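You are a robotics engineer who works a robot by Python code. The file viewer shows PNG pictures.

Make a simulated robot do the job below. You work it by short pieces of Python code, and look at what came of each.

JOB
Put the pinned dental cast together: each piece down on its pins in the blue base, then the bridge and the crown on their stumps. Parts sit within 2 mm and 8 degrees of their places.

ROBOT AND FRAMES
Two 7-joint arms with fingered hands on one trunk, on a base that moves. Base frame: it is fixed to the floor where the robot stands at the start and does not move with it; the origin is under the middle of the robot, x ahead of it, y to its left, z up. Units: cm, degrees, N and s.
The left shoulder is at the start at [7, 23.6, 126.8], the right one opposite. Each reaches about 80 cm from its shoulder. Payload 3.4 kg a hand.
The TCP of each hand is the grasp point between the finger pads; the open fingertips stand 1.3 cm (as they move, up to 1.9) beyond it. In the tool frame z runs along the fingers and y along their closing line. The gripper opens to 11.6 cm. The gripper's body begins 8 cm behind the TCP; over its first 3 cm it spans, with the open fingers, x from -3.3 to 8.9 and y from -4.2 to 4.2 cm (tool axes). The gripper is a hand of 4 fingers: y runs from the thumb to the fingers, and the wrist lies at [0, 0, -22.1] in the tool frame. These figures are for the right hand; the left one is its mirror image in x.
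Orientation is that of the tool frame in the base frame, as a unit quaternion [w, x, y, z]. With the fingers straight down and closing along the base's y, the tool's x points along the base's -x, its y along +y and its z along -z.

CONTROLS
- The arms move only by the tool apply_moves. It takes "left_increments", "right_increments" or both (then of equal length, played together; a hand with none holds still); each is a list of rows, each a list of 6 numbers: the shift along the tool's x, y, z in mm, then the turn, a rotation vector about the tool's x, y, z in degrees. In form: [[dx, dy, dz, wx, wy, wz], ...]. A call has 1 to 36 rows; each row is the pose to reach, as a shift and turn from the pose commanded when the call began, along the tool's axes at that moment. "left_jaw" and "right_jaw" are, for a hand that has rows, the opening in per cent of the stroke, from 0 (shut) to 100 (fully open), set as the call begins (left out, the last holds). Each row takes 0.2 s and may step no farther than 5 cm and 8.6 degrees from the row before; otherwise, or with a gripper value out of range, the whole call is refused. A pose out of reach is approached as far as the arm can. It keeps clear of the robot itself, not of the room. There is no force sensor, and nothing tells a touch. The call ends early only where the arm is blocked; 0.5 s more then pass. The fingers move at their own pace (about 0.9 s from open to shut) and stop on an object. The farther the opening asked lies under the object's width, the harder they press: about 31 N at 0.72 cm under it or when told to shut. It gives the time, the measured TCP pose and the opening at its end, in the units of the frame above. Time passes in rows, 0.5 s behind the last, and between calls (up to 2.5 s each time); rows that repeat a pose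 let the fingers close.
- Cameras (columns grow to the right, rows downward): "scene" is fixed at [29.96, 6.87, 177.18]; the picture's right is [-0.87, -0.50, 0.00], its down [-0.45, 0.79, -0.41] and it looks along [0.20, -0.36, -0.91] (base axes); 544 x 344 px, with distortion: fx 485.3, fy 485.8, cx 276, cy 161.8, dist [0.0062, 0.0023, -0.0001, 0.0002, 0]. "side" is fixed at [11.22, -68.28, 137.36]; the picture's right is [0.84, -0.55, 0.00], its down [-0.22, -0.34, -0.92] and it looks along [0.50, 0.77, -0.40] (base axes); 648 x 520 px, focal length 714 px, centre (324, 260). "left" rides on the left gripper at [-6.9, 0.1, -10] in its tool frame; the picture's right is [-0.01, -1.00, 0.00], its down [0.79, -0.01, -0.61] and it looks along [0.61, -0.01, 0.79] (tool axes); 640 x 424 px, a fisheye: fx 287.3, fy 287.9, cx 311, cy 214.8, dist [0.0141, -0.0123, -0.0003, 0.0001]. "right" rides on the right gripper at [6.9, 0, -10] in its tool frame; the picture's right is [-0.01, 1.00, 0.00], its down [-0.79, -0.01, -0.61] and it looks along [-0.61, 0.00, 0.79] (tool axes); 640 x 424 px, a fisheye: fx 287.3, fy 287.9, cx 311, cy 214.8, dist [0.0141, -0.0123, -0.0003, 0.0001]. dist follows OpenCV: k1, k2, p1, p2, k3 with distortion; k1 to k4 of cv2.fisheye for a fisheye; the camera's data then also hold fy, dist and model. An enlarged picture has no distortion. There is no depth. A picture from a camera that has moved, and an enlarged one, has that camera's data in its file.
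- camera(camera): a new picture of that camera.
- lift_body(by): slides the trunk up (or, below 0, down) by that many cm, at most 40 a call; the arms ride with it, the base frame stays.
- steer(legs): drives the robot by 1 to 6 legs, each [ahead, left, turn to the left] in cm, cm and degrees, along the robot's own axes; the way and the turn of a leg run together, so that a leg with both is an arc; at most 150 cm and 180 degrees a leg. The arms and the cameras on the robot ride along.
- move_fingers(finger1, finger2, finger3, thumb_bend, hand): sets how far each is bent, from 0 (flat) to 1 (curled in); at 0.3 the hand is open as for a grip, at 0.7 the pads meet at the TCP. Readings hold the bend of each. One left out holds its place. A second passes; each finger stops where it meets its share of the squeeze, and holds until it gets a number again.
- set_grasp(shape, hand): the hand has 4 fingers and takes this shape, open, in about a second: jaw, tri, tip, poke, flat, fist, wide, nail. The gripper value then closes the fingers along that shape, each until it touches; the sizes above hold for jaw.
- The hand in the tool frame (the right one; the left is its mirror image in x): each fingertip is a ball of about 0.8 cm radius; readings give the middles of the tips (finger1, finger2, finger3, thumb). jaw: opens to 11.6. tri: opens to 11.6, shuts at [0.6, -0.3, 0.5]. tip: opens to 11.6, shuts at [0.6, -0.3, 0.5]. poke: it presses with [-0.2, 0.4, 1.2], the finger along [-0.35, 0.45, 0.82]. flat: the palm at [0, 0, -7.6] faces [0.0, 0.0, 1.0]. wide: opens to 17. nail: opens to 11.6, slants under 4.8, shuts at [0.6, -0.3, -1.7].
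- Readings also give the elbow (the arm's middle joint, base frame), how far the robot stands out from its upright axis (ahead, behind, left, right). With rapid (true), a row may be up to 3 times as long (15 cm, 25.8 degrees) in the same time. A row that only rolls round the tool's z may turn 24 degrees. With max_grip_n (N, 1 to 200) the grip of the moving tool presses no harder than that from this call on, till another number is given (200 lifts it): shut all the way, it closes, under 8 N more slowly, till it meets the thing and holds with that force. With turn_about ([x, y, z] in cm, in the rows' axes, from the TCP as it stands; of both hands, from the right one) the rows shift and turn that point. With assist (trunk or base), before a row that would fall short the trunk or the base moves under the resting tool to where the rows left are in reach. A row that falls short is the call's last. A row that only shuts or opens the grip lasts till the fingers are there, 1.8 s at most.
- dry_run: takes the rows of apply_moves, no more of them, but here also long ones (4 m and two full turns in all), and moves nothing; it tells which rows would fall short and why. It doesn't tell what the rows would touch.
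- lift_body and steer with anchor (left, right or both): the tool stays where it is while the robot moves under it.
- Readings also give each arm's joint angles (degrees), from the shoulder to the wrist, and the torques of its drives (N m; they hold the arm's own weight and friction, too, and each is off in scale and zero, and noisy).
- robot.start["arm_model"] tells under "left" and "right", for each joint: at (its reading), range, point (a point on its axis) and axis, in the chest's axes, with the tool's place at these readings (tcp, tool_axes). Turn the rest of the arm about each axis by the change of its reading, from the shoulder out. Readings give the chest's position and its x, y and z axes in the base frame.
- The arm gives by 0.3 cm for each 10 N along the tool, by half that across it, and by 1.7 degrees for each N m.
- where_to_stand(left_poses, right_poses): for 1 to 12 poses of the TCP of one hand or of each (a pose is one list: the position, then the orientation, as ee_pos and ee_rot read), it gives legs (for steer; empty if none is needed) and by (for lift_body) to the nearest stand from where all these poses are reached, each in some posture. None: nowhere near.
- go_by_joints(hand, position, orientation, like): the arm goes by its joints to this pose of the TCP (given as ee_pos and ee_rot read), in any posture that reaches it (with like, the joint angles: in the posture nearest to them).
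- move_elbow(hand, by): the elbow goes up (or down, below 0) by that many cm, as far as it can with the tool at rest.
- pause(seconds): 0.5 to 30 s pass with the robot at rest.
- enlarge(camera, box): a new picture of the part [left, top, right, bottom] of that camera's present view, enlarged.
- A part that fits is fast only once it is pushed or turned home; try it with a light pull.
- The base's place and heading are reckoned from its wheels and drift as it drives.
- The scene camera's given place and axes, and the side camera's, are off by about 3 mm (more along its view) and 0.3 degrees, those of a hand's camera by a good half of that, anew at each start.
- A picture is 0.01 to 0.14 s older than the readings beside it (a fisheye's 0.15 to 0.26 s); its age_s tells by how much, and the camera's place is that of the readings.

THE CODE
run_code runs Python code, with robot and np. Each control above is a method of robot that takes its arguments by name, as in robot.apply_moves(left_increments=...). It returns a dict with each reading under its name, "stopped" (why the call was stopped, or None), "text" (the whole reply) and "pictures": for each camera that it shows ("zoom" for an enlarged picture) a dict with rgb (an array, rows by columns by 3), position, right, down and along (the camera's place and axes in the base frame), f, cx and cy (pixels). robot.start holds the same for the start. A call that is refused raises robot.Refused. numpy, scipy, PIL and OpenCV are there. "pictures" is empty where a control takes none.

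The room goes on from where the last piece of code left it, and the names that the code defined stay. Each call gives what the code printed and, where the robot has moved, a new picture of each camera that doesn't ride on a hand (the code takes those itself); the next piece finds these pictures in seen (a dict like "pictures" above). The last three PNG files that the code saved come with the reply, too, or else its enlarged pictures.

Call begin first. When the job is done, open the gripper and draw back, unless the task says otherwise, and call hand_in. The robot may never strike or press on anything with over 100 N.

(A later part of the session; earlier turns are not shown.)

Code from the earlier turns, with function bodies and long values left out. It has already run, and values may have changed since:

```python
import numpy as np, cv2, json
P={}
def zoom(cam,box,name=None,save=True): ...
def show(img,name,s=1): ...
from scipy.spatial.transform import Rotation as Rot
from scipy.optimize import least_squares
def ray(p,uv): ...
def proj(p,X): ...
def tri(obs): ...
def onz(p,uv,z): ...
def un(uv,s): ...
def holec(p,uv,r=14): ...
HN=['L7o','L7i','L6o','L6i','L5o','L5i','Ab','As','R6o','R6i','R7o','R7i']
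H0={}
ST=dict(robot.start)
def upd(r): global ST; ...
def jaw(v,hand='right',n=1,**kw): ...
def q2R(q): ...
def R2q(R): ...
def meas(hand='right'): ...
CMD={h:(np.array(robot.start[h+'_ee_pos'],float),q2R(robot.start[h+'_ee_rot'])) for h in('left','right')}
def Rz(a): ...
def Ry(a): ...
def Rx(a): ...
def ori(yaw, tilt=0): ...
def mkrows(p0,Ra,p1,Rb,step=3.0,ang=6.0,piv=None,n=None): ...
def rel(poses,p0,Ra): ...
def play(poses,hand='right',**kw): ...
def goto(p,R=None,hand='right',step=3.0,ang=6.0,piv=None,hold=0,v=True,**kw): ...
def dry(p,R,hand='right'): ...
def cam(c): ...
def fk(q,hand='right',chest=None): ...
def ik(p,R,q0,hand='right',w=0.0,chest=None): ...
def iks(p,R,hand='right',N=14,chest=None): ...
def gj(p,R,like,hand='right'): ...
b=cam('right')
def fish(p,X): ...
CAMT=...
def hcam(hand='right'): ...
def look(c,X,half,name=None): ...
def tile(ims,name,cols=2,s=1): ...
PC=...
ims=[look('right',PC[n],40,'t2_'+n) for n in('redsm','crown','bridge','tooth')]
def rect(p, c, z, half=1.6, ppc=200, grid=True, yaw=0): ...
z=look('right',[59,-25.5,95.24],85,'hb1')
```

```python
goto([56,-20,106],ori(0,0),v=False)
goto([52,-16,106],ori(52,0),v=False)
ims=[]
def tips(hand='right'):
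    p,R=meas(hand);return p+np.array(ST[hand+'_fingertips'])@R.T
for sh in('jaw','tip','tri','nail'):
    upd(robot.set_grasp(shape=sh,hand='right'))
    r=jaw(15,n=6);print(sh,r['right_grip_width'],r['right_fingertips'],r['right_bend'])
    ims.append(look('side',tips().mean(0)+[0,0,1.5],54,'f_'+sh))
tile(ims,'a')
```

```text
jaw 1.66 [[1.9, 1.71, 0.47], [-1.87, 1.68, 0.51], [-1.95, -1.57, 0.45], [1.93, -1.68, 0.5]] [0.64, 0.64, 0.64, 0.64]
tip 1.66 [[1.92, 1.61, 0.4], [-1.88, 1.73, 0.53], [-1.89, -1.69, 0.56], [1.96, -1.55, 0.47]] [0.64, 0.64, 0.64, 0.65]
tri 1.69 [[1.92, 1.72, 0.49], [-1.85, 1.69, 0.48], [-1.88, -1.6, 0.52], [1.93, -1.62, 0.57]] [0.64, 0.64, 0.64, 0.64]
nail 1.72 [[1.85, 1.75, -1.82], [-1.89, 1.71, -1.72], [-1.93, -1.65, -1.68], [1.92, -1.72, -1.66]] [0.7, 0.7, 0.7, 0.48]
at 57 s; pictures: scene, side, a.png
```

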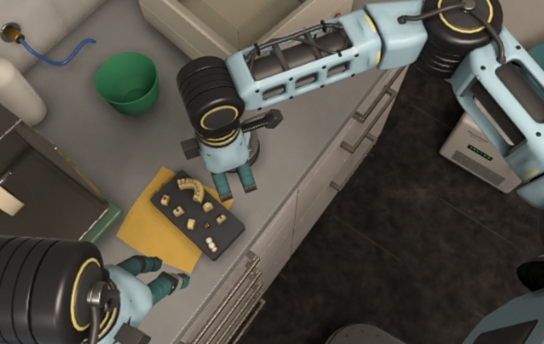

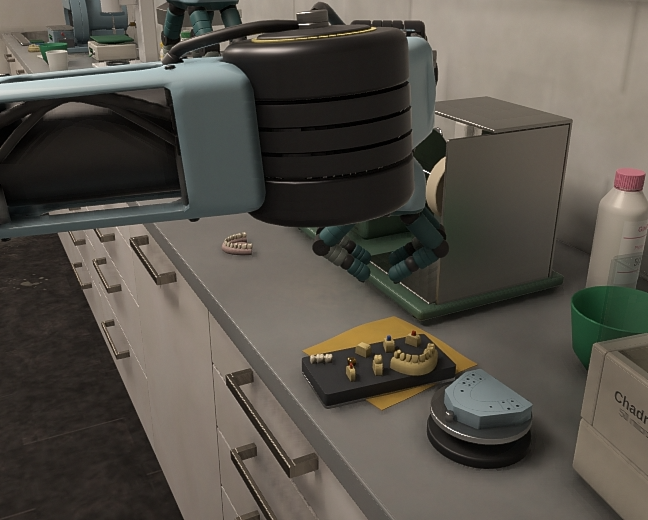

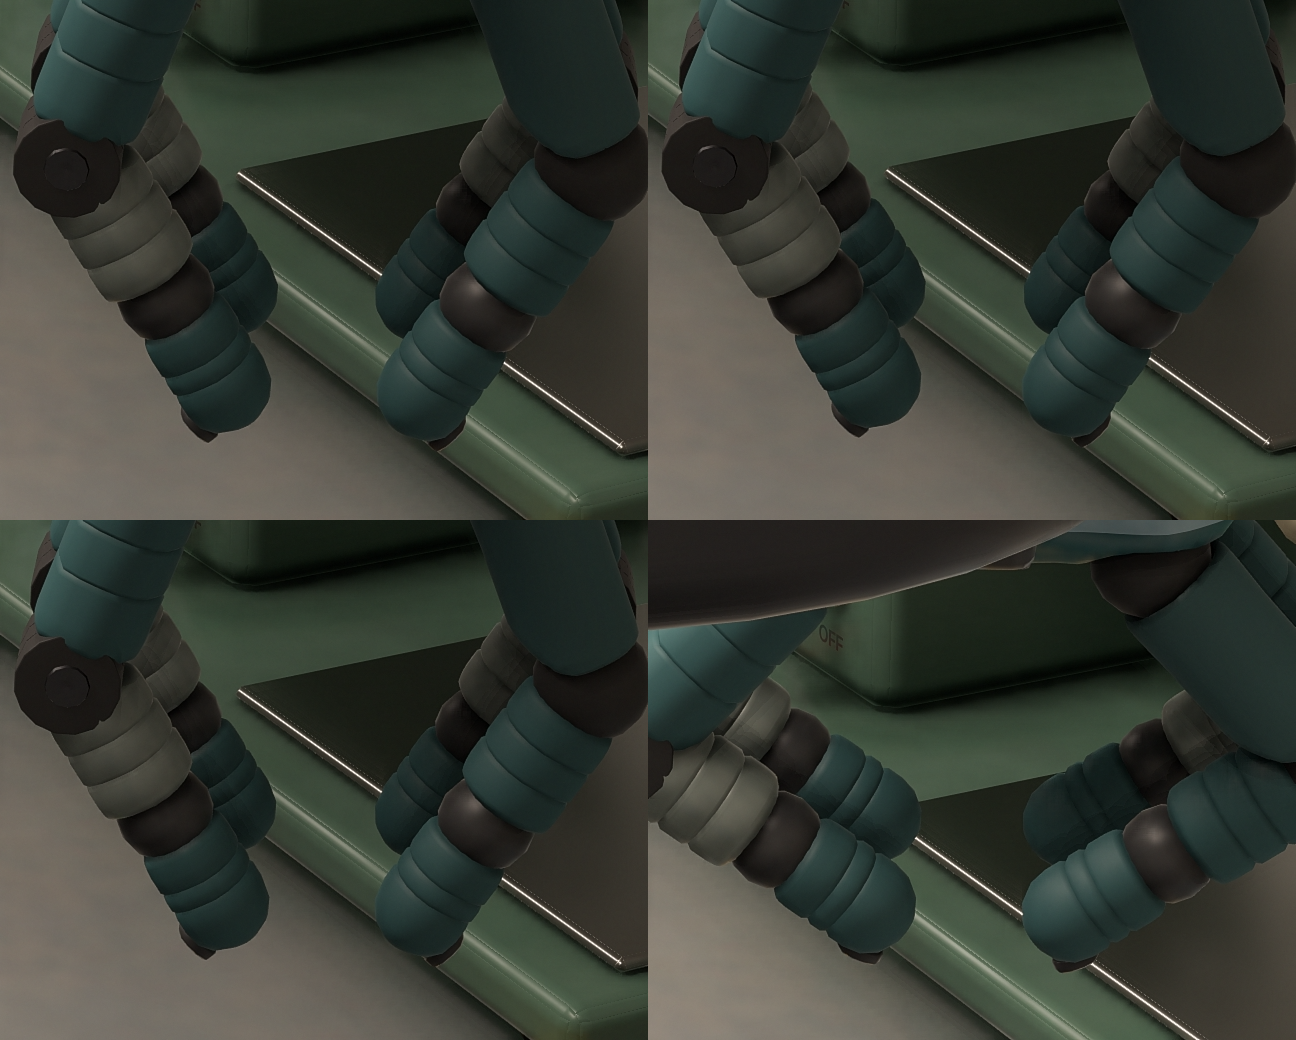

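```python
upd(robot.set_grasp(shape='jaw',hand='right'))
def face(p,A,B,half=1.3,ppc=250,z0=92.0):
    A=np.array(A);B=np.array(B);u=B-A;u[2]=0;L=np.linalg.norm(u);u/=L;c=(A+B)/2;c[2]=z0
    n=int(2*half*ppc);a=(np.arange(n)-(n-1)/2)/ppc
    ss,hh=np.meshgrid(a,1.0-a)
    X=c+ss[...,None]*u+hh[...,None]*np.array([0,0,1.])
    uv=proj(p,X).astype(np.float32);im=cv2.remap(p['rgb'],uv[...,0],uv[...,1],cv2.INTER_CUBIC)
    for k in np.arange(-2,3)/2:
        i=int(round((n-1)/2+k*ppc));im[i,::6]=(0,255,255);im[::6,i]=(0,255,255)
    print(L);return im
p=P['side_tray1']
i1=face(p,onz(p,un((725,283),2),92.003),onz(p,un((864,333),2),92.003))
i2=face(p,onz(p,un((125,403),2),92.008),onz(p,un((254,461),2),92.008))
goto([55,-12,104],ori(-5,20),v=False)
goto([55,-10,97.5],ori(-5,45),hold=2)
z=look('right',PC['redbig'],40,'o1');z2=look('right',PC['blue'],40,'o2')
tile([i1,i2,z,z2],'a')
show(cam('right'),'b',1.5)
```

```text
1.6709926820895855
1.6777729280476052
right at [55.02 -9.96 97.63] err [0.02 0.04 0.13] [ 0.101 -0.077 -0.042] q [87.8, 31.9, -112.5, 110.0, 31.5, -71.9, 12.8]
at 63 s; pictures: scene, side, a.png, b.png
```

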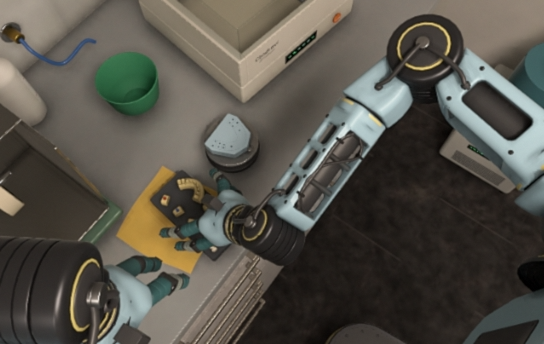

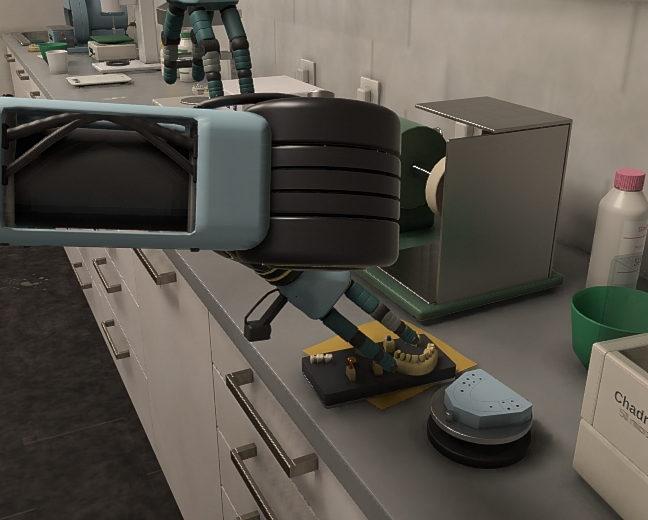

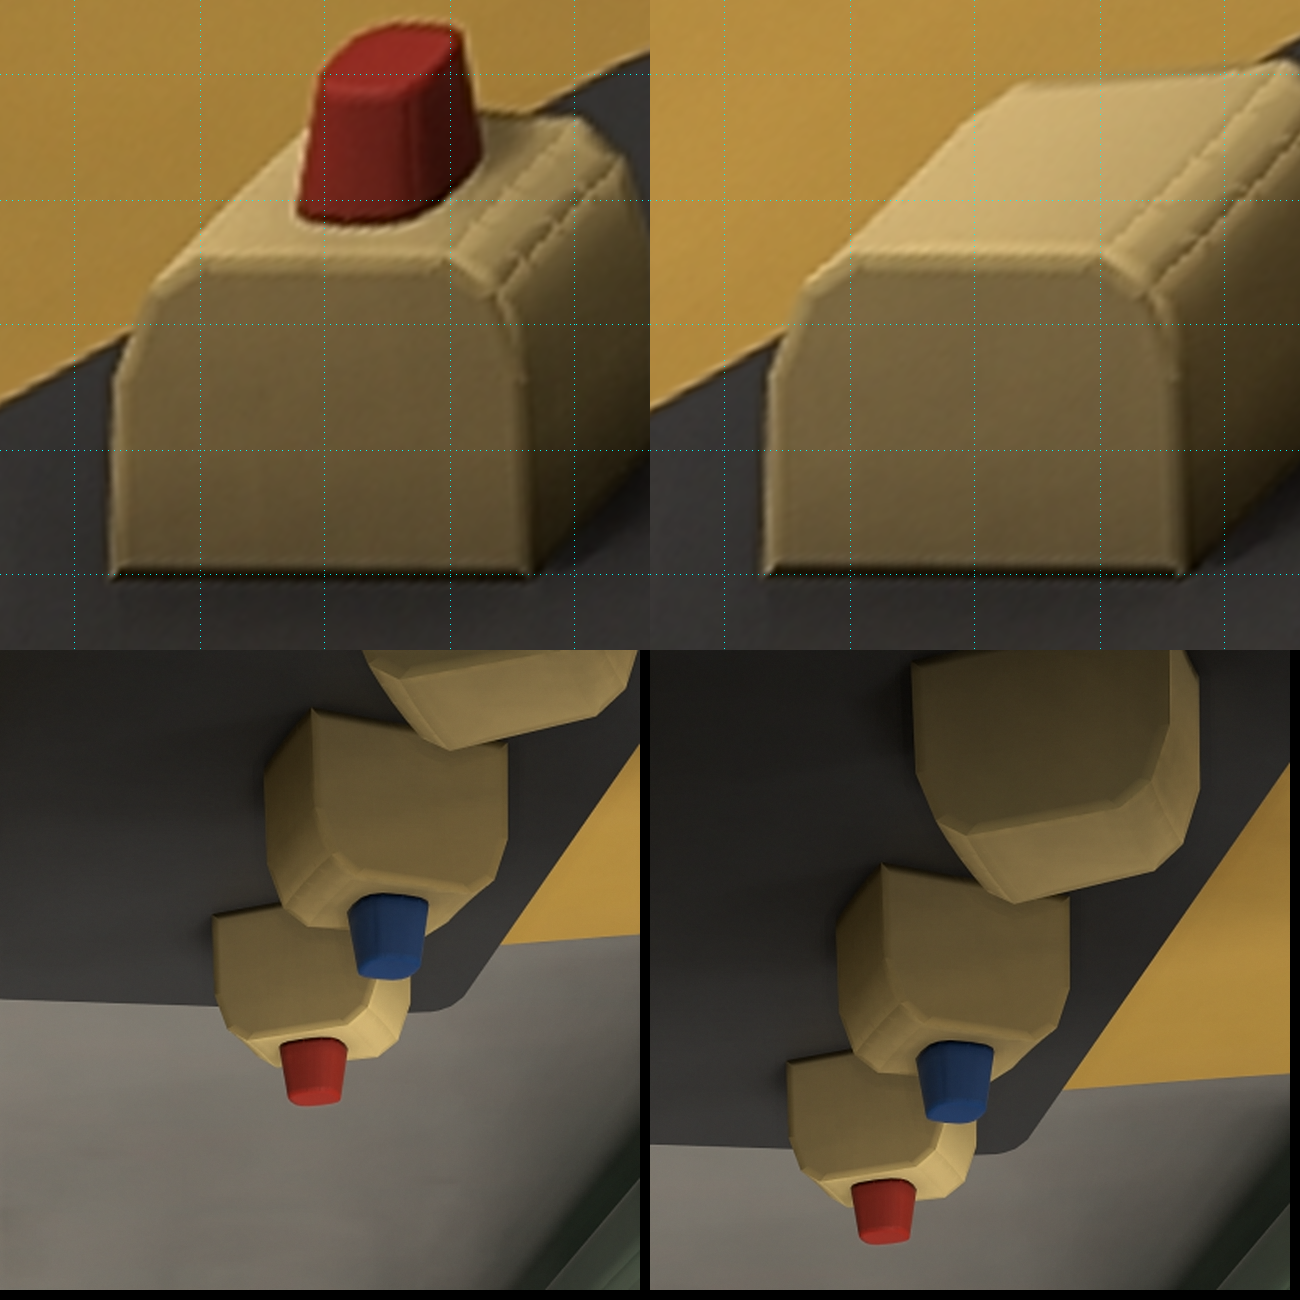

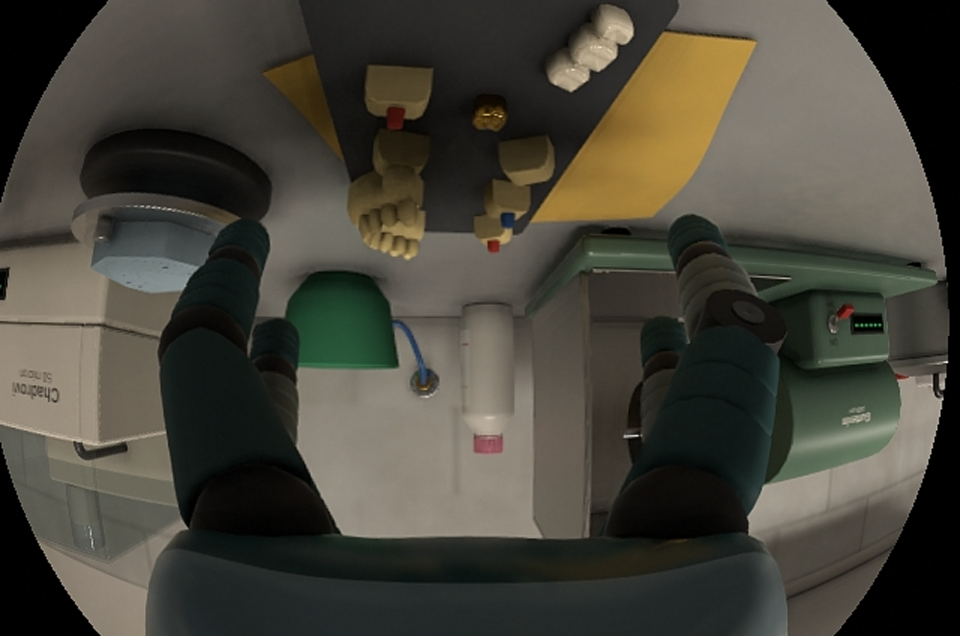

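```python
goto([52,-14,106],ori(0,20),v=False)
def mf(hand='right',**kw):
    r=upd(robot.move_fingers(hand=hand,**kw));print(kw,'w',r[hand+'_grip_width'],r[hand+'_fingertips'],r[hand+'_bend']);return r
upd(robot.set_grasp(shape='nail',hand='right'))
r=jaw(20,n=4,max_grip_n=8);print(r['right_fingertips'],r['right_bend'])
mf(finger1=0.55,thumb_bend=0.55)
i1=cam('right')
mf(finger1=0.62,thumb_bend=0.62)
mf(finger1=0.64,thumb_bend=0.64)
i2=cam('right')
upd(robot.set_grasp(shape='jaw',hand='right'))
mf(finger2=1.0)
i3=cam('right')
mf(finger2=0.3)
mf(finger2=0.15,finger3=0.15)
i4=cam('right')
tile([i1,i2,i3,i4],'a')
p=dict(P['side_base'],f=714,cx=324,cy=260)
print('lathe corner',onz(p,(425,322),90.2),'hood',onz(p,(437,303),92),'box',onz(p,(574,468),90.2),'edge',onz(p,(215,312),90),onz(p,(425,510),90))
```

```text
[[1.85, 2.02, -1.78], [-1.93, 1.9, -1.79], [-1.87, -1.98, -1.84], [1.97, -1.86, -1.7]] [0.67, 0.67, 0.67, 0.48]
{'finger1': 0.55, 'thumb_bend': 0.55} w 1.04 [[1.89, 1.29, -1.37], [-1.93, 1.9, -1.79], [-1.87, -1.98, -1.84], [1.91, -1.11, -0.86]] [0.71, 0.67, 0.67, 0.55]
{'finger1': 0.62, 'thumb_bend': 0.62} w 0.95 [[1.88, 0.59, -1.16], [-1.93, 1.9, -1.79], [-1.87, -1.98, -1.84], [1.89, -1.53, 0.04]] [0.75, 0.67, 0.67, 0.61]
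{'finger1': 0.64, 'thumb_bend': 0.64} w 0.83 [[1.9, 0.25, -0.98], [-1.93, 1.9, -1.79], [-1.87, -1.98, -1.84], [1.91, -1.64, 0.49]] [0.76, 0.67, 0.67, 0.65]
{'finger2': 1.0} w 11.72 [[1.87, 6.64, 0.5], [-1.96, 4.46, 1.02], [-1.87, -6.66, 0.54], [1.91, -6.54, 0.43]] [0.29, 0.44, 0.3, 0.31]
{'finger2': 0.3} w 11.72 [[1.87, 6.64, 0.5], [-1.91, 6.14, 0.6], [-1.87, -6.66, 0.54], [1.91, -6.54, 0.43]] [0.29, 0.33, 0.3, 0.31]
{'finger2': 0.15, 'finger3': 0.15} w 11.72 [[1.87, 6.64, 0.5], [-1.92, 7.9, -0.16], [-1.86, -7.99, -0.2], [1.91, -6.54, 0.43]] [0.29, 0.16, 0.15, 0.31]
lathe corner [70.026 -3.4   90.2  ] hood [72.782 -2.565 92.   ] box [ 62.722 -34.485  90.2  ] edge [47.253 15.384 90.   ] [ 46.761 -30.702  90.   ]
at 77 s; pictures: scene, side, a.png
```

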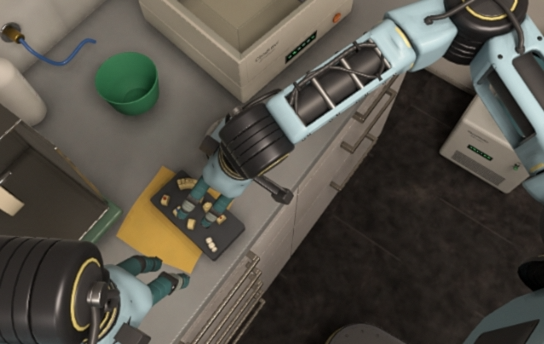

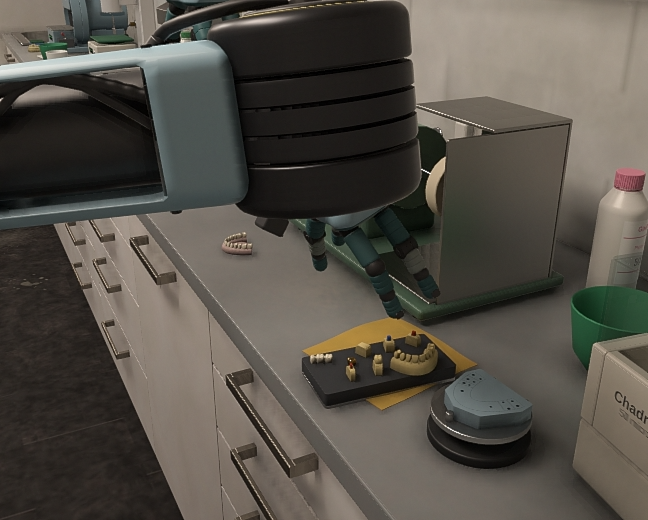

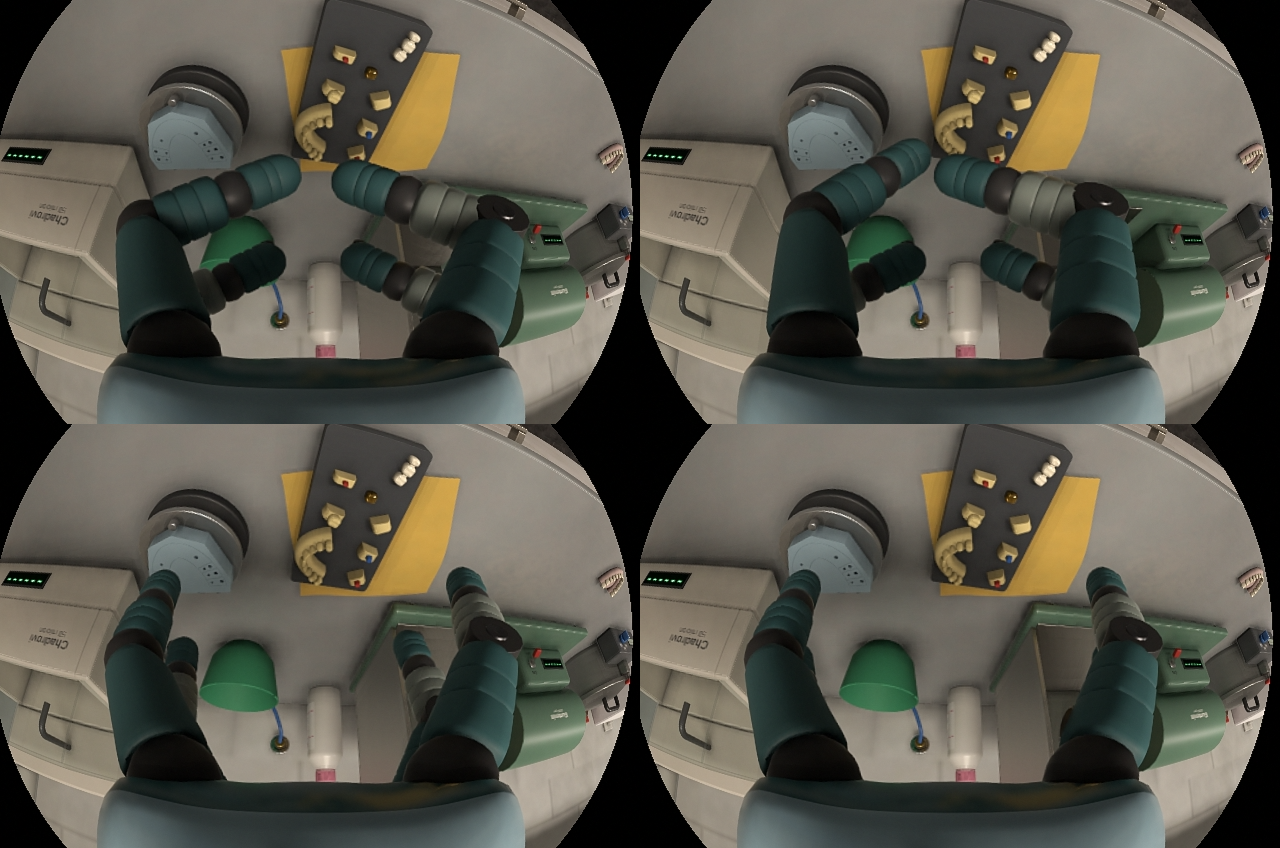

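```python
upd(robot.set_grasp(shape='nail',hand='right'))
r=jaw(20,n=4,max_grip_n=200);print(r['right_fingertips'],r['right_bend'])
mf(finger1=0.3,thumb_bend=0.3)
mf(finger1=0.3,thumb_bend=0.3)
mf(finger1=0.55,thumb_bend=0.55)
mf(finger1=0.6,thumb_bend=0.6)
i1=cam('right')
r=upd(robot.apply_moves(right_increments=[[0]*6]*2,max_grip_n=8));print(r['right_fingertips'],r['right_bend'])
mf(finger1=0.64,thumb_bend=0.64)
i2=cam('right')
mf(finger1=0.8,thumb_bend=0.8)
i3=cam('right')
mf(finger1=0.6,thumb_bend=0.6)
mf(finger1=0.6,thumb_bend=0.6)
i4=cam('right')
tile([i1,i2,i3,i4],'a')
```

```text
[[1.9, 1.89, -1.6], [-1.85, 1.91, -1.7], [-1.88, -1.93, -1.67], [1.88, -1.98, -1.82]] [0.67, 0.67, 0.67, 0.48]
{'finger1': 0.3, 'thumb_bend': 0.3} w 6.33 [[1.92, 2.51, -0.24], [-1.85, 1.91, -1.7], [-1.83, -1.93, -1.62], [1.81, -5.19, 0.53]] [0.59, 0.67, 0.67, 0.36]
{'finger1': 0.3, 'thumb_bend': 0.3} w 10.22 [[1.9, 5.06, 0.57], [-1.85, 1.91, -1.7], [-1.83, -1.93, -1.62], [1.86, -6.61, 0.53]] [0.4, 0.67, 0.67, 0.3]
{'finger1': 0.55, 'thumb_bend': 0.55} w 4.55 [[1.88, 2.98, 0.56], [-1.85, 1.91, -1.7], [-1.83, -1.93, -1.62], [1.87, -3.05, 0.39]] [0.55, 0.67, 0.67, 0.55]
{'finger1': 0.6, 'thumb_bend': 0.6} w 3.03 [[1.84, 2.29, 0.5], [-1.85, 1.91, -1.7], [-1.83, -1.93, -1.62], [1.89, -2.24, 0.53]] [0.6, 0.67, 0.67, 0.6]
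[[1.84, 2.29, 0.5], [-1.85, 1.91, -1.7], [-1.83, -1.93, -1.62], [1.89, -2.24, 0.53]] [0.6, 0.67, 0.67, 0.6]
{'finger1': 0.64, 'thumb_bend': 0.64} w 1.9 [[1.88, 1.68, 0.48], [-1.85, 1.91, -1.7], [-1.83, -1.93, -1.62], [1.83, -1.66, 0.5]] [0.64, 0.67, 0.67, 0.64]
{'finger1': 0.8, 'thumb_bend': 0.8} w 0.0 [[1.92, 1.15, 0.17], [-1.85, 1.91, -1.7], [-1.83, -1.93, -1.62], [1.84, -0.03, 0.07]] [0.69, 0.67, 0.67, 0.76]
{'finger1': 0.6, 'thumb_bend': 0.6} w 2.86 [[1.98, 2.19, 0.59], [-1.85, 1.91, -1.7], [-1.83, -1.93, -1.62], [1.91, -2.02, 0.43]] [0.6, 0.67, 0.67, 0.61]
{'finger1': 0.6, 'thumb_bend': 0.6} w 2.96 [[1.9, 2.33, 0.42], [-1.85, 1.91, -1.7], [-1.83, -1.93, -1.62], [1.89, -2.24, 0.38]] [0.6, 0.67, 0.67, 0.6]
at 90 s; pictures: scene, side, a.png
```

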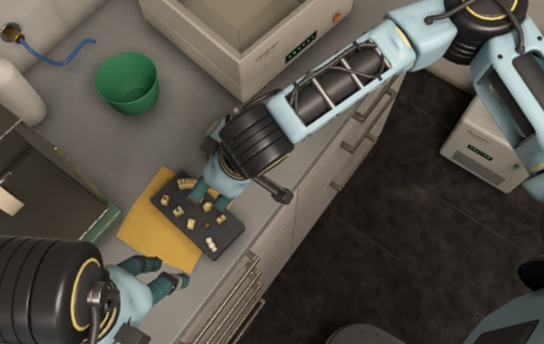

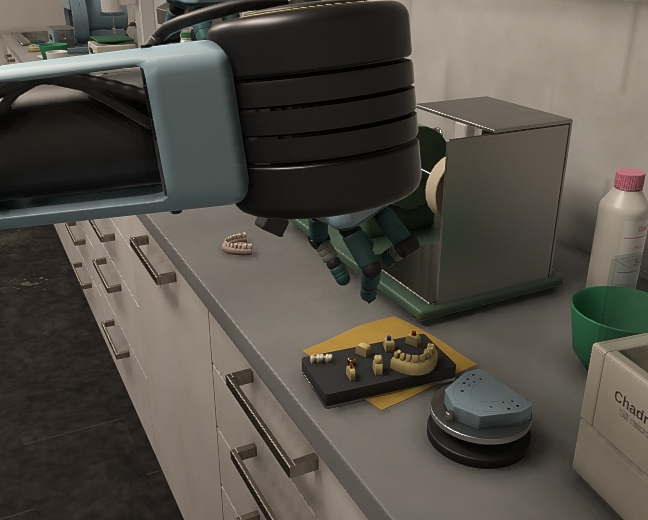

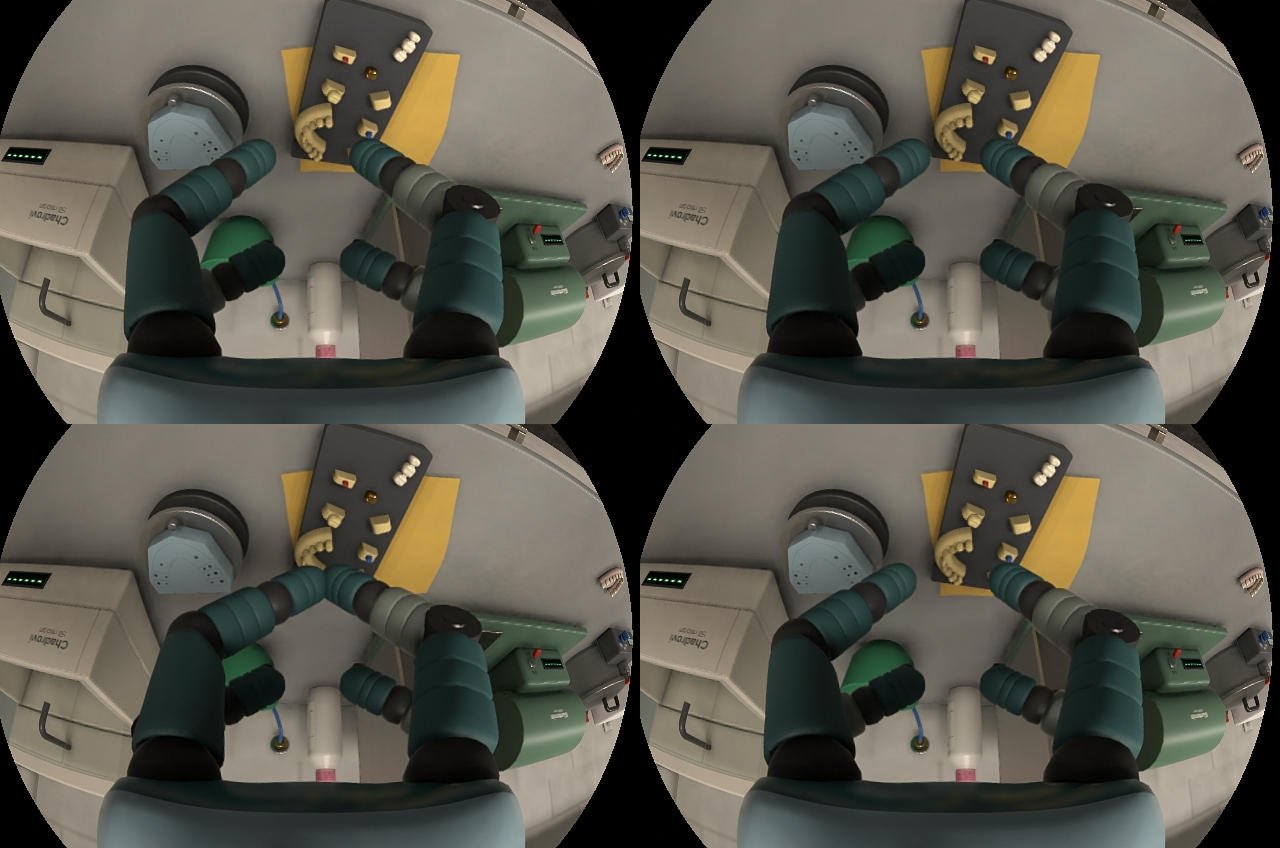

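```python
goto([48,-24,108],ori(0,20),v=False)
pb={h:meas(h) for h in('left','right')}
r=upd(robot.steer(legs=[[8,8,0]]));print(r['text'])
r=upd(robot.pause(seconds=1))
for h in('left','right'):
    CMD[h]=meas(h);print(h,pb[h][0],meas(h)[0])
```

```text
time: 94.0
left_ee_pos: [53.75, 17.77, 123.26]
left_ee_rot: [-0.001, 0.0, 1.0, 0.001]
left_grip_width: 11.59
left_shape: jaw
left_bend: [0.3, 0.3, 0.3, 0.3]
left_fingertips: [[-1.92, 6.58, 0.46], [1.89, 6.62, 0.5], [1.83, -6.6, 0.54], [-1.9, -6.59, 0.46]]
left_joint angles: [113.2, 29.9, -86.8, 90.3, -69.3, 104.2, -26.3]
left_joint torques: [7.24, 0.58, 3.84, -1.38, 0.04, 0.0, 0.05]
left_elbow: [38.15, 42.71, 136.99]
right_ee_pos: [56.02, -16.0, 107.95]
right_ee_rot: [0.174, -0.001, 0.985, 0.001]
right_grip_width: 2.97
right_shape: fingers
right_bend: [0.6, 0.67, 0.67, 0.6]
right_fingertips: [[1.9, 2.33, 0.42], [-1.85, 1.91, -1.7], [-1.83, -1.93, -1.62], [1.89, -2.24, 0.38]]
right_joint angles: [103.2, 65.6, -100.9, 121.9, 78.3, -77.0, -32.3]
right_joint torques: [8.56, -1.89, 5.35, -0.77, -0.21, 0.11, -0.04]
right_elbow: [28.76, -39.47, 129.4]
trunk travel left (down, up): [-77.7, 16.3]
robot x, y, heading: [8.08, 7.79, -0.1]
stands out: [55.3, 26.3, 41.1, 54.1]
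chest position: [8.54, 7.9, 126.96]
chest axes: [[1.0, -0.0006, -0.0028], [0.0006, 1.0, 0.0007], [0.0028, -0.0007, 1.0]]
left [ 45.76   9.78 123.23] [ 53.7   17.77 123.28]
right [ 47.87 -23.93 108.1 ] [ 55.98 -15.99 107.97]
at 95 s; pictures: scene, side
```

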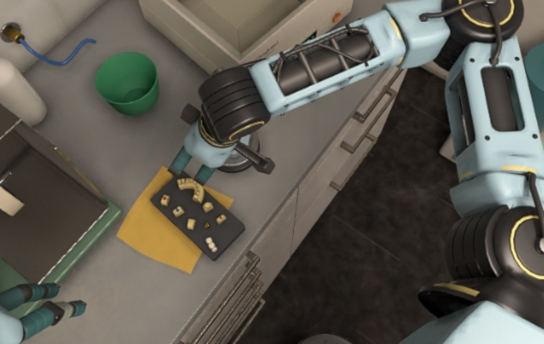

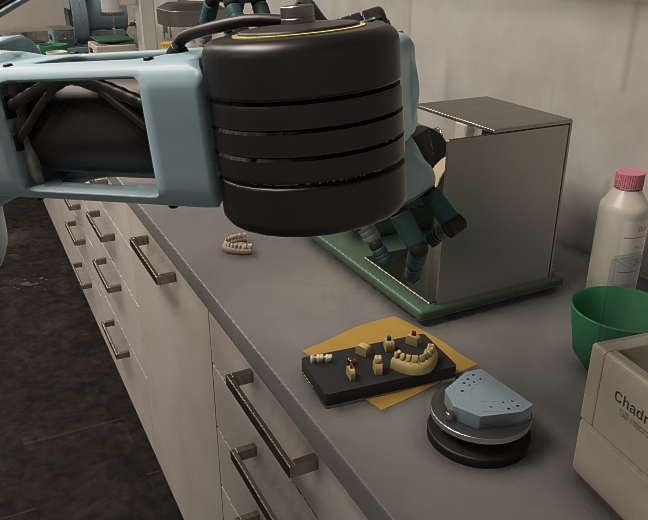

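```python
PIN=np.array([1.9,0,0.5])
def pin(hand='right'):
    p,R=meas(hand);return p+R@PIN
def gop(x,yaw,tilt,**kw):
    R=ori(yaw,tilt);goto(np.array(x,float)-R@PIN,R,piv=PIN,**kw)
HR={n:(0.177 if n in('L7o','L6o','L5o','Ab','R6o','R7o') else 0.139) for n in HN}
def samp(p,X,gray=True):
    uv=proj(p,X).astype(np.float32);im=p['rgb'].astype(np.float32)
    if gray: im=im.mean(2)
    return cv2.remap(im,uv[...,0],uv[...,1],cv2.INTER_LINEAR,borderMode=cv2.BORDER_CONSTANT,borderValue=0)
def findhole(p,X,r,search=0.35):
    ppc=100;hf=search+r+0.1;n=int(2*hf*ppc)|1;a=(np.arange(n)-(n-1)/2)/ppc
    yy,xx=np.meshgrid(a,a);g=samp(p,np.stack([xx,yy,0*xx],-1)+X)
    k=int((r+0.08)*ppc);b=np.arange(-k,k+1)/ppc;d=np.hypot(*np.meshgrid(b,b));T=(d>r).astype(np.float32)
    m=cv2.matchTemplate(g,T,cv2.TM_CCOEFF_NORMED);i,j=np.unravel_index(np.argmax(m),m.shape)
    c=X+np.array([a[i+k],a[j+k],0]);sc=m.max()
    th=np.linspace(0,2*np.pi,48,endpoint=False);rr=np.linspace(r-0.06,r+0.06,49)
    U=np.stack([np.cos(th),np.sin(th),0*th],-1)
    for it in range(2):
        g=samp(p,c+U[:,None,:]*rr[None,:,None]);lo=g[:,:8].mean(1);hi=g[:,-8:].mean(1)
        fr=((g-lo[:,None])/np.maximum(hi-lo,1)[:,None]).clip(0,1)
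        re=rr[-1]-fr.mean(1)*(rr[-1]-rr[0])
        A=np.c_[U[:,:2],np.ones(48)];w=np.ones(48)
        for _ in range(4):
            s=np.linalg.lstsq(A*w[:,None],re*w,rcond=None)[0];res=re-A@s;w=1/np.sqrt(1+(res/0.006)**2)
        c=c+np.array([s[0],s[1],0])
    ok=sc>0.75 and np.std(res)<0.012 and abs(s[2]-r)<0.025 and hi.min()>0.8*np.median(hi)
    return proj(p,c),ok,(sc,s[2],np.std(res))
CAL=[]
for x,yaw,tilt in [([57,-25.5,101],0,20),([57,-25.5,101],-50,20),([58,-25.5,101],-100,10),([58,-25.5,103],-40,0),([56,-25,100],10,30),([57,-25,101],45,20),([58,-25,100],10,10)]:
    gop(x,yaw,tilt,hold=3);upd(robot.pause(seconds=0.6))
    z=look('right',[59,-25.5,95.24],80);det={}
    for n in HN:
        uv,ok,qq=findhole(z,H0[n],HR[n])
        if ok: det[n]=uv
    off=np.mean([onz(z,det[n],95.24)-H0[n] for n in det],0) if det else None
    print(len(det),off,qq);CAL.append(dict(p=z,det=det,pose=meas()))
tile([c['p'] for c in CAL],'a',4,0.5)
```

```text
right at [ 58.7  -25.54 102.08] err [ 0.086 -0.04  -0.04 ] [ 0.093 -0.036  0.133] q [95.6, 74.6, -103.2, 111.6, 75.6, -66.3, -49.7]
12 [-0.108  0.105 -0.004] (np.float32(0.956677), np.float64(0.13968505819634527), np.float64(0.0017933462650437733))
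right at [ 58.09 -26.62 102.19] err [0.052 0.117 0.07 ] [ 0.17  -0.044 -0.086] q [93.1, 65.3, -101.1, 108.5, 68.4, -83.1, 5.9]
12 [-0.02  -0.044 -0.004] (np.float32(0.965612), np.float64(0.14047271166927966), np.float64(0.0015889679099636948))
right at [ 57.76 -27.21 101.87] err [0.07  0.047 0.048] [-0.186 -0.119  0.081] q [90.0, 59.5, -96.6, 93.4, 82.0, -90.3, 44.2]
12 [ 0.018 -0.118 -0.004] (np.float32(0.9585539), np.float64(0.1392958021459732), np.float64(0.0017152827738734066))
right at [ 59.41 -26.79 103.61] err [-0.045 -0.069  0.11 ] [-0.108  0.039  0.014] q [90.0, 60.7, -93.1, 88.2, 89.8, -86.9, -22.5]
12 [ 0.02   0.134 -0.004] (np.float32(0.94759524), np.float64(0.1398238142822271), np.float64(0.001472867011790245))
right at [ 57.45 -24.65 101.44] err [0.076 0.108 0.057] [-0.194 -0.043  0.046] q [82.0, 83.4, -94.8, 120.5, 65.5, -53.6, -55.4]
12 [ 0.033  0.076 -0.004] (np.float32(0.9569588), np.float64(0.139190993966364), np.float64(0.002031449629632806))
right at [ 58.26 -23.83 102.08] err [ 0.118  0.028 -0.04 ] [ 0.233 -0.113  0.067] q [83.5, 75.1, -90.6, 104.0, 92.7, -64.3, -107.7]
12 [-0.294  0.046 -0.004] (np.float32(0.9597041), np.float64(0.1389850390109184), np.float64(0.0015187411698061016))
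right at [ 59.78 -24.59 100.8 ] err [ 0.023  0.1   -0.022] [0.13  0.216 0.153] q [87.4, 65.5, -95.7, 98.4, 83.7, -72.9, -66.2]
11 [ 0.039  0.032 -0.005] (np.float32(0.95291793), np.float64(0.1410237105584265), np.float64(0.0019439927765673305))
at 116 s; pictures: scene, side, a.png
```

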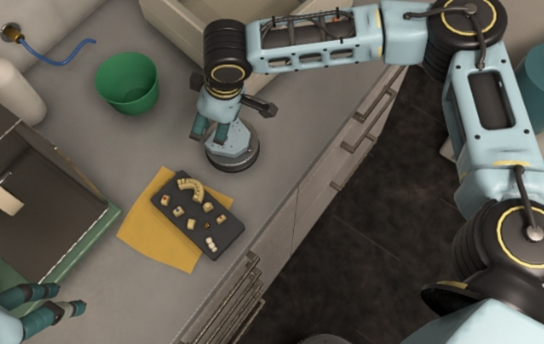

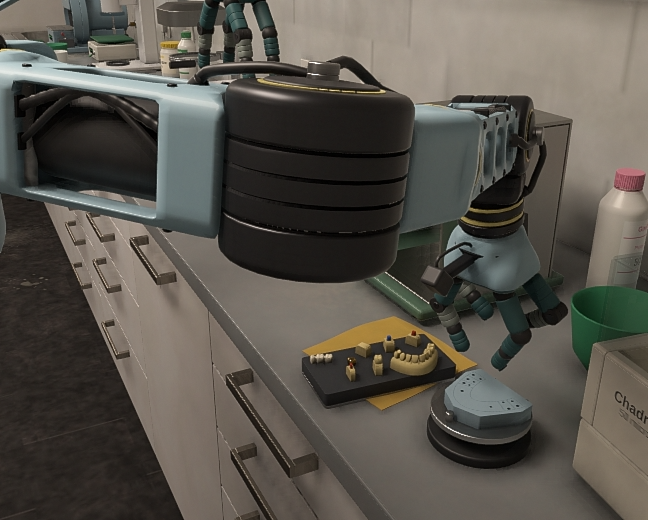

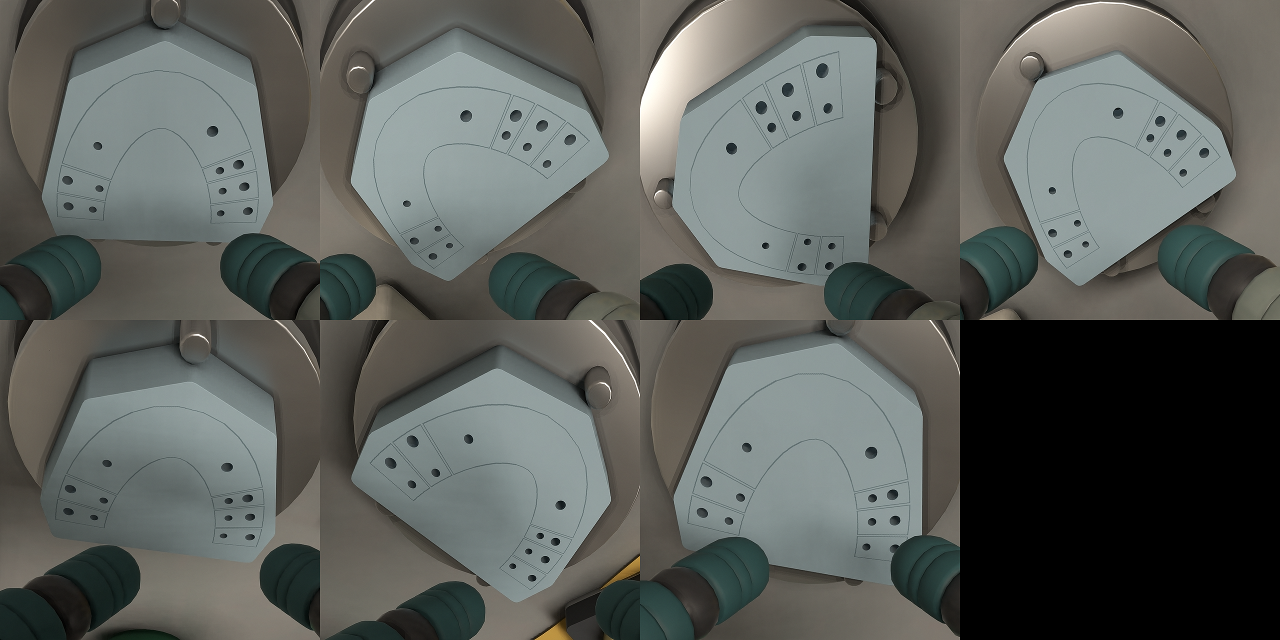

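```python
def cR(p):
    M=np.stack([p['right'],p['down'],p['along']],1);u,_,vt=np.linalg.svd(M);return u@vt
def setpose(p,pos,R): return dict(p,position=np.array(pos),right=R[:,0],down=R[:,1],along=R[:,2])
def rv(d): return Rot.from_rotvec(np.radians(d)).as_matrix()
def pert(p,d,c=None):
    # turn about point c (world), then shift
    c=p['position'] if c is None else c;Q=rv(d[3:6]);return setpose(p,c+Q@(p['position']-c)+d[:3],Q@cR(p))
Mn=[(c['pose'][1].T@(c['p']['position']-c['pose'][0]),c['pose'][1].T@cR(c['p'])) for c in CAL]
for m in Mn: print(m[0],m[1][:,2])
M0p=np.mean([m[0] for m in Mn],0);M0R=Rot.from_matrix([m[1] for m in Mn]).mean().as_matrix()
fx={}
for nm in('side_base','sc_base'):
    fx[nm]={n:findhole(P[nm],H0[n],HR[n])[0] for n in HN}
def unpack(x):
    Hh={n:np.array([x[2*i],x[2*i+1],x[24]]) for i,n in enumerate(HN)};return Hh,x[25:31],x[31:43].reshape(2,6),x[43:].reshape(-1,6)
def res(x,v=False):
    Hh,m,fc,d=unpack(x);out=[]
    for c,di in zip(CAL,d):
        tp,tR=c['pose'];tp=tp+di[:3];tR=rv(di[3:])@tR
        p=setpose(c['p'],tp+tR@(M0p+m[:3]),tR@rv(m[3:])@M0R)
        e=np.array([proj(p,Hh[n])-uv for n,uv in c['det'].items()]);out+=[e.ravel()/0.15,di/[.05,.05,.05,.15,.15,.15]]
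        if v: print('rms px',e.std().round(3),di)
    for nm,di in zip(fx,fc):
        p=pert(P[nm],di);e=np.array([proj(p,Hh[n])-uv for n,uv in fx[nm].items()]);out+=[e.ravel()/0.2,di/[.4,.4,.4,.3,.3,.3]]
        if v: print(nm,e.std().round(3),di)
    out.append(m/[.15,.15,.15,.2,.2,.2]);return np.concatenate(out)
x0=np.r_[np.array([H0[n][:2] for n in HN]).ravel(),95.24,np.zeros(18+6*len(CAL))]
s=least_squares(res,x0);res(s.x,True);H,m,fc,_=unpack(s.x);print('mount',m)
MP=M0p+m[:3];MR=rv(m[3:])@M0R;ZB=H['Ab'][2]
for n in HN: print(n,H[n],H[n]-H0[n])
for i in range(0,12,2): print(HN[i],np.linalg.norm(H[HN[i]]-H[HN[i+1]]),np.degrees(np.arctan2(*(H[HN[i]]-H[HN[i+1]])[[1,0]])))
FIX={'side':pert(P['side_base'],fc[0]),'scene':pert(P['sc_base'],fc[1])}
```

```text
[  6.906   0.195 -10.075] [-0.607 -0.008  0.795]
[  6.81    0.038 -10.058] [-0.606 -0.007  0.795]
[  6.841   0.086 -10.027] [-0.606 -0.005  0.795]
[ 6.918  0.255 -9.925] [-0.606 -0.006  0.795]
[  6.896   0.059 -10.049] [-0.61  -0.006  0.793]
[  6.968   0.197 -10.119] [-0.605 -0.005  0.796]
[  6.814  -0.039 -10.089] [-0.608 -0.007  0.794]
rms px 0.023 [-0.039  0.033  0.093  0.007  0.046  0.005]
rms px 0.02 [-0.002 -0.04  -0.002 -0.026  0.037  0.042]
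rms px 0.041 [-0.002  0.018 -0.008  0.058  0.027 -0.067]
rms px 0.031 [ 0.031  0.069 -0.081  0.018 -0.007  0.006]
rms px 0.037 [-0.001 -0.021 -0.035  0.046 -0.12   0.005]
rms px 0.02 [-0.007  0.023  0.023  0.015  0.071 -0.017]
rms px 0.02 [ 0.026 -0.079  0.012 -0.066 -0.07  -0.009]
side_base 0.027 [-0.244 -0.136  0.057  0.015 -0.041 -0.01 ]
sc_base 0.024 [-0.094 -0.097 -0.191 -0.026  0.011  0.126]
mount [ 0.061 -0.063 -0.026  0.114 -0.048  0.079]
L7o [ 60.292 -22.232  95.226] [-0.092 -0.014 -0.006]
L7i [ 60.381 -23.23   95.226] [-0.086 -0.01  -0.013]
L6o [ 59.232 -22.522  95.226] [-0.089 -0.014 -0.007]
L6i [ 59.404 -23.264  95.226] [-0.084 -0.009 -0.013]
L5o [ 58.362 -22.843  95.226] [-0.091 -0.014 -0.011]
L5i [ 58.584 -23.445  95.226] [-0.085 -0.01  -0.015]
Ab [ 57.181 -23.821  95.226] [-0.088 -0.014 -0.012]
As [ 57.64  -27.484  95.226] [-0.077 -0.014 -0.021]
R6o [ 58.909 -28.681  95.226] [-0.068 -0.009 -0.033]
R6i [ 59.258 -27.616  95.226] [-0.072 -0.009 -0.027]
R7o [ 60.005 -28.834  95.226] [-0.071 -0.011 -0.029]
R7i [ 60.161 -27.967  95.226] [-0.072 -0.009 -0.027]
L7o 1.001861968936339 95.09702265337233
L6o 0.7610755329018836 103.01041761924614
L5o 0.6412322070117294 110.2293608169319
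Ab 3.6916122244337064 97.1398902538755
R6o 1.1215572746994598 -108.11589090210452
R7o 0.8813773019922564 -100.21725424419834
at 116 s; pictures: none, as the robot has not moved
```

```python
def fixc(p,c,pose=None):
    if c in FIX: return setpose(p,FIX[c]['position'],cR(FIX[c]))
    if c=='right':
        tp,tR=pose or meas();return setpose(p,tp+tR@MP,tR@MR)
    return p
def pnp(p,names=HN,search=0.35,v=False):
    det={}
    for n in names:
        uv=proj(p,H[n]);hh,ww=p['rgb'].shape[:2]
        if not(5<uv[0]<ww-5 and 5<uv[1]<hh-5): continue
        uv,ok,qq=findhole(p,H[n],HR[n],search)
        if ok: det[n]=uv
    if len(det)<2: print('pnp: only',len(det),'holes');return p,det
    c=np.mean([H[n] for n in det],0)
    def f(d): 
        q=pert(p,d,c);return np.r_[np.concatenate([proj(q,H[n])-uv for n,uv in det.items()])/0.08,d/[.15,.15,.15,.25,.25,.25]]
    s=least_squares(f,np.zeros(6),loss='soft_l1',f_scale=2)
    if v: print('pnp',len(det),'rms',(s.fun[:-6].std()*0.08).round(3),s.x)
    return pert(p,s.x,c),det
hb,_=pnp(P['hb1'],v=True)
def cpix(uv):
    X=np.array([58.5+(uv[1]-629.5)/140,-25.5+(uv[0]-629.5)/140,95.24]);return onz(hb,proj(P['hb1'],X),ZB)
OUT={'R6':[(179,621),(401,710),(362,825),(132,767)],'R7':[(129,779),(362,835),(341,947),(103,922)],'L5':[(1059,556),(840,649),(866,721),(1094,649)],'L6':[(1098,660),(870,730),(897,848),(1133,809)],'L7':[(1135,821),(898,857),(909,971),(1148,966)]}
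SEAT={};FOOT={};PINS={}
for k,v in OUT.items():
    Q=np.array([cpix(u) for u in v]);d=H[k+'o']-H[k+'i'];a=np.degrees(np.arctan2(d[1],d[0]));c=Q.mean(0)
    SEAT[k]=(c,a);FOOT[k]=(Q-c)@Rz(a);PINS[k]=(np.array([H[k+'o'],H[k+'i']])-c)@Rz(a)
    print(k,c,round(a,1),FOOT[k][:,:2].round(3).tolist(),PINS[k][:,:2].round(3).tolist())
PROF=[(1,0),(0.985,0.78),(0.815,1.14),(0.59,1.29)]
def wire(k):
    F=FOOT[k]*[0.99,0.99,0];E=[];sides=[]
    for o,i in((F[0],F[1]),(F[3],F[2])):
        m=(o+i)/2;pts=[m+(o-m)*s+[0,0,h] for s,h in PROF]+[m+(i-m)*s+[0,0,h] for s,h in PROF[::-1]];sides.append(np.array(pts))
    return np.array(sides)
def draw(p,V,s=1,col=(0,255,255),im=None):
    im=cv2.resize(p['rgb'],None,fx=s,fy=s,interpolation=cv2.INTER_CUBIC) if im is None else im
    uv=((proj(p,V)+.5)*s-.5)*16;uv=uv.round().astype(int)
    for a in uv: cv2.polylines(im,[a],True,col,1,cv2.LINE_AA,4)
    if len(uv)==2:
        for a,b in zip(*uv): cv2.line(im,tuple(map(int,a)),tuple(map(int,b)),col,1,cv2.LINE_AA,4)
    return im
K={'redbig':'L7','blank':'L6','redsm':'L5','tooth':'R7','blue':'R6'}
for n in('side_tray1','side_tray2','side_base'): P[n]=fixc(P[n],'side')
for n in('sc_tray1','sc_tray2','sc_base'): P[n]=fixc(P[n],'scene')
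def pmask(p):
    im=p['rgb'].astype(np.float32);return ((im[...,0]-im[...,2])/(im.mean(2)+10)).astype(np.float32)
for n,a,b in [('redbig',('side_tray1',(826,138)),('sc_tray1',(185,441))),('blue',('side_tray1',(527,198)),('sc_tray1',(376,619))),('redsm',('side_tray1',(74,530)),('sc_tray1',(1023,733))),
  ('c_redbig',('side_tray1',(864,333)),('sc_tray1',(268,438))),('c_blue',('side_tray1',(494,398)),('sc_tray1',(485,660))),('c_blank',('side_tray1',(254,461)),('sc_tray2',(657,314))),('c_tooth',('side_tray1',(365,672)),('sc_tray2',(920,116))),('c_redsm',('side_tray1',(70,744)),('sc_tray2',(1108,271))),('c_arch',('side_tray1',(543,577)),('sc_tray1',(732,526)))]:
    print(n,*tri([(P[a[0]],un(a[1],2)),(P[b[0]],un(b[1],2.5))]))
```

```text
pnp 12 rms 0.02 [-0.128 -0.051  0.017  0.032  0.011 -0.138]
R6 [ 59.098 -28.135  95.226] -108.1 [[0.852, -0.55], [-0.856, -0.434], [-0.845, 0.435], [0.849, 0.548]] [[0.579, -0.01], [-0.543, -0.01]]
R7 [ 60.1   -28.386  95.226] -100.2 [[0.853, -0.515], [-0.859, -0.412], [-0.851, 0.403], [0.857, 0.525]] [[0.458, -0.014], [-0.423, -0.014]]
L5 [ 58.489 -23.15   95.226] 110.2 [[0.851, 0.354], [-0.85, 0.276], [-0.855, -0.272], [0.854, -0.357]] [[0.332, 0.013], [-0.31, 0.013]]
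L6 [ 59.334 -22.903  95.226] 103.0 [[0.852, 0.549], [-0.851, 0.432], [-0.855, -0.434], [0.854, -0.547]] [[0.394, 0.013], [-0.367, 0.013]]
L7 [ 60.351 -22.741  95.226] 95.1 [[0.856, 0.516], [-0.857, 0.415], [-0.853, -0.405], [0.854, -0.526]] [[0.512, 0.013], [-0.49, 0.013]]
redbig [62.672 -9.458 93.86 ] [0.014, 0.014]
blue [59.344 -8.741 93.847] [0.003, 0.003]
redsm [ 51.806 -11.434  93.859] [0.006, 0.006]
c_redbig [ 62.531 -10.37   92.03 ] [0.023, 0.023]
c_blue [58.536 -9.319 92.036] [0.019, 0.019]
c_blank [55.763 -8.98  92.042] [0.015, 0.015]
c_tooth [ 54.362 -12.713  92.062] [0.011, 0.011]
c_redsm [ 51.272 -12.184  92.062] [0.001, 0.001]
c_arch [ 56.862 -12.286  92.048] [0.012, 0.012]
at 116 s; pictures: none, as the robot has not moved
```

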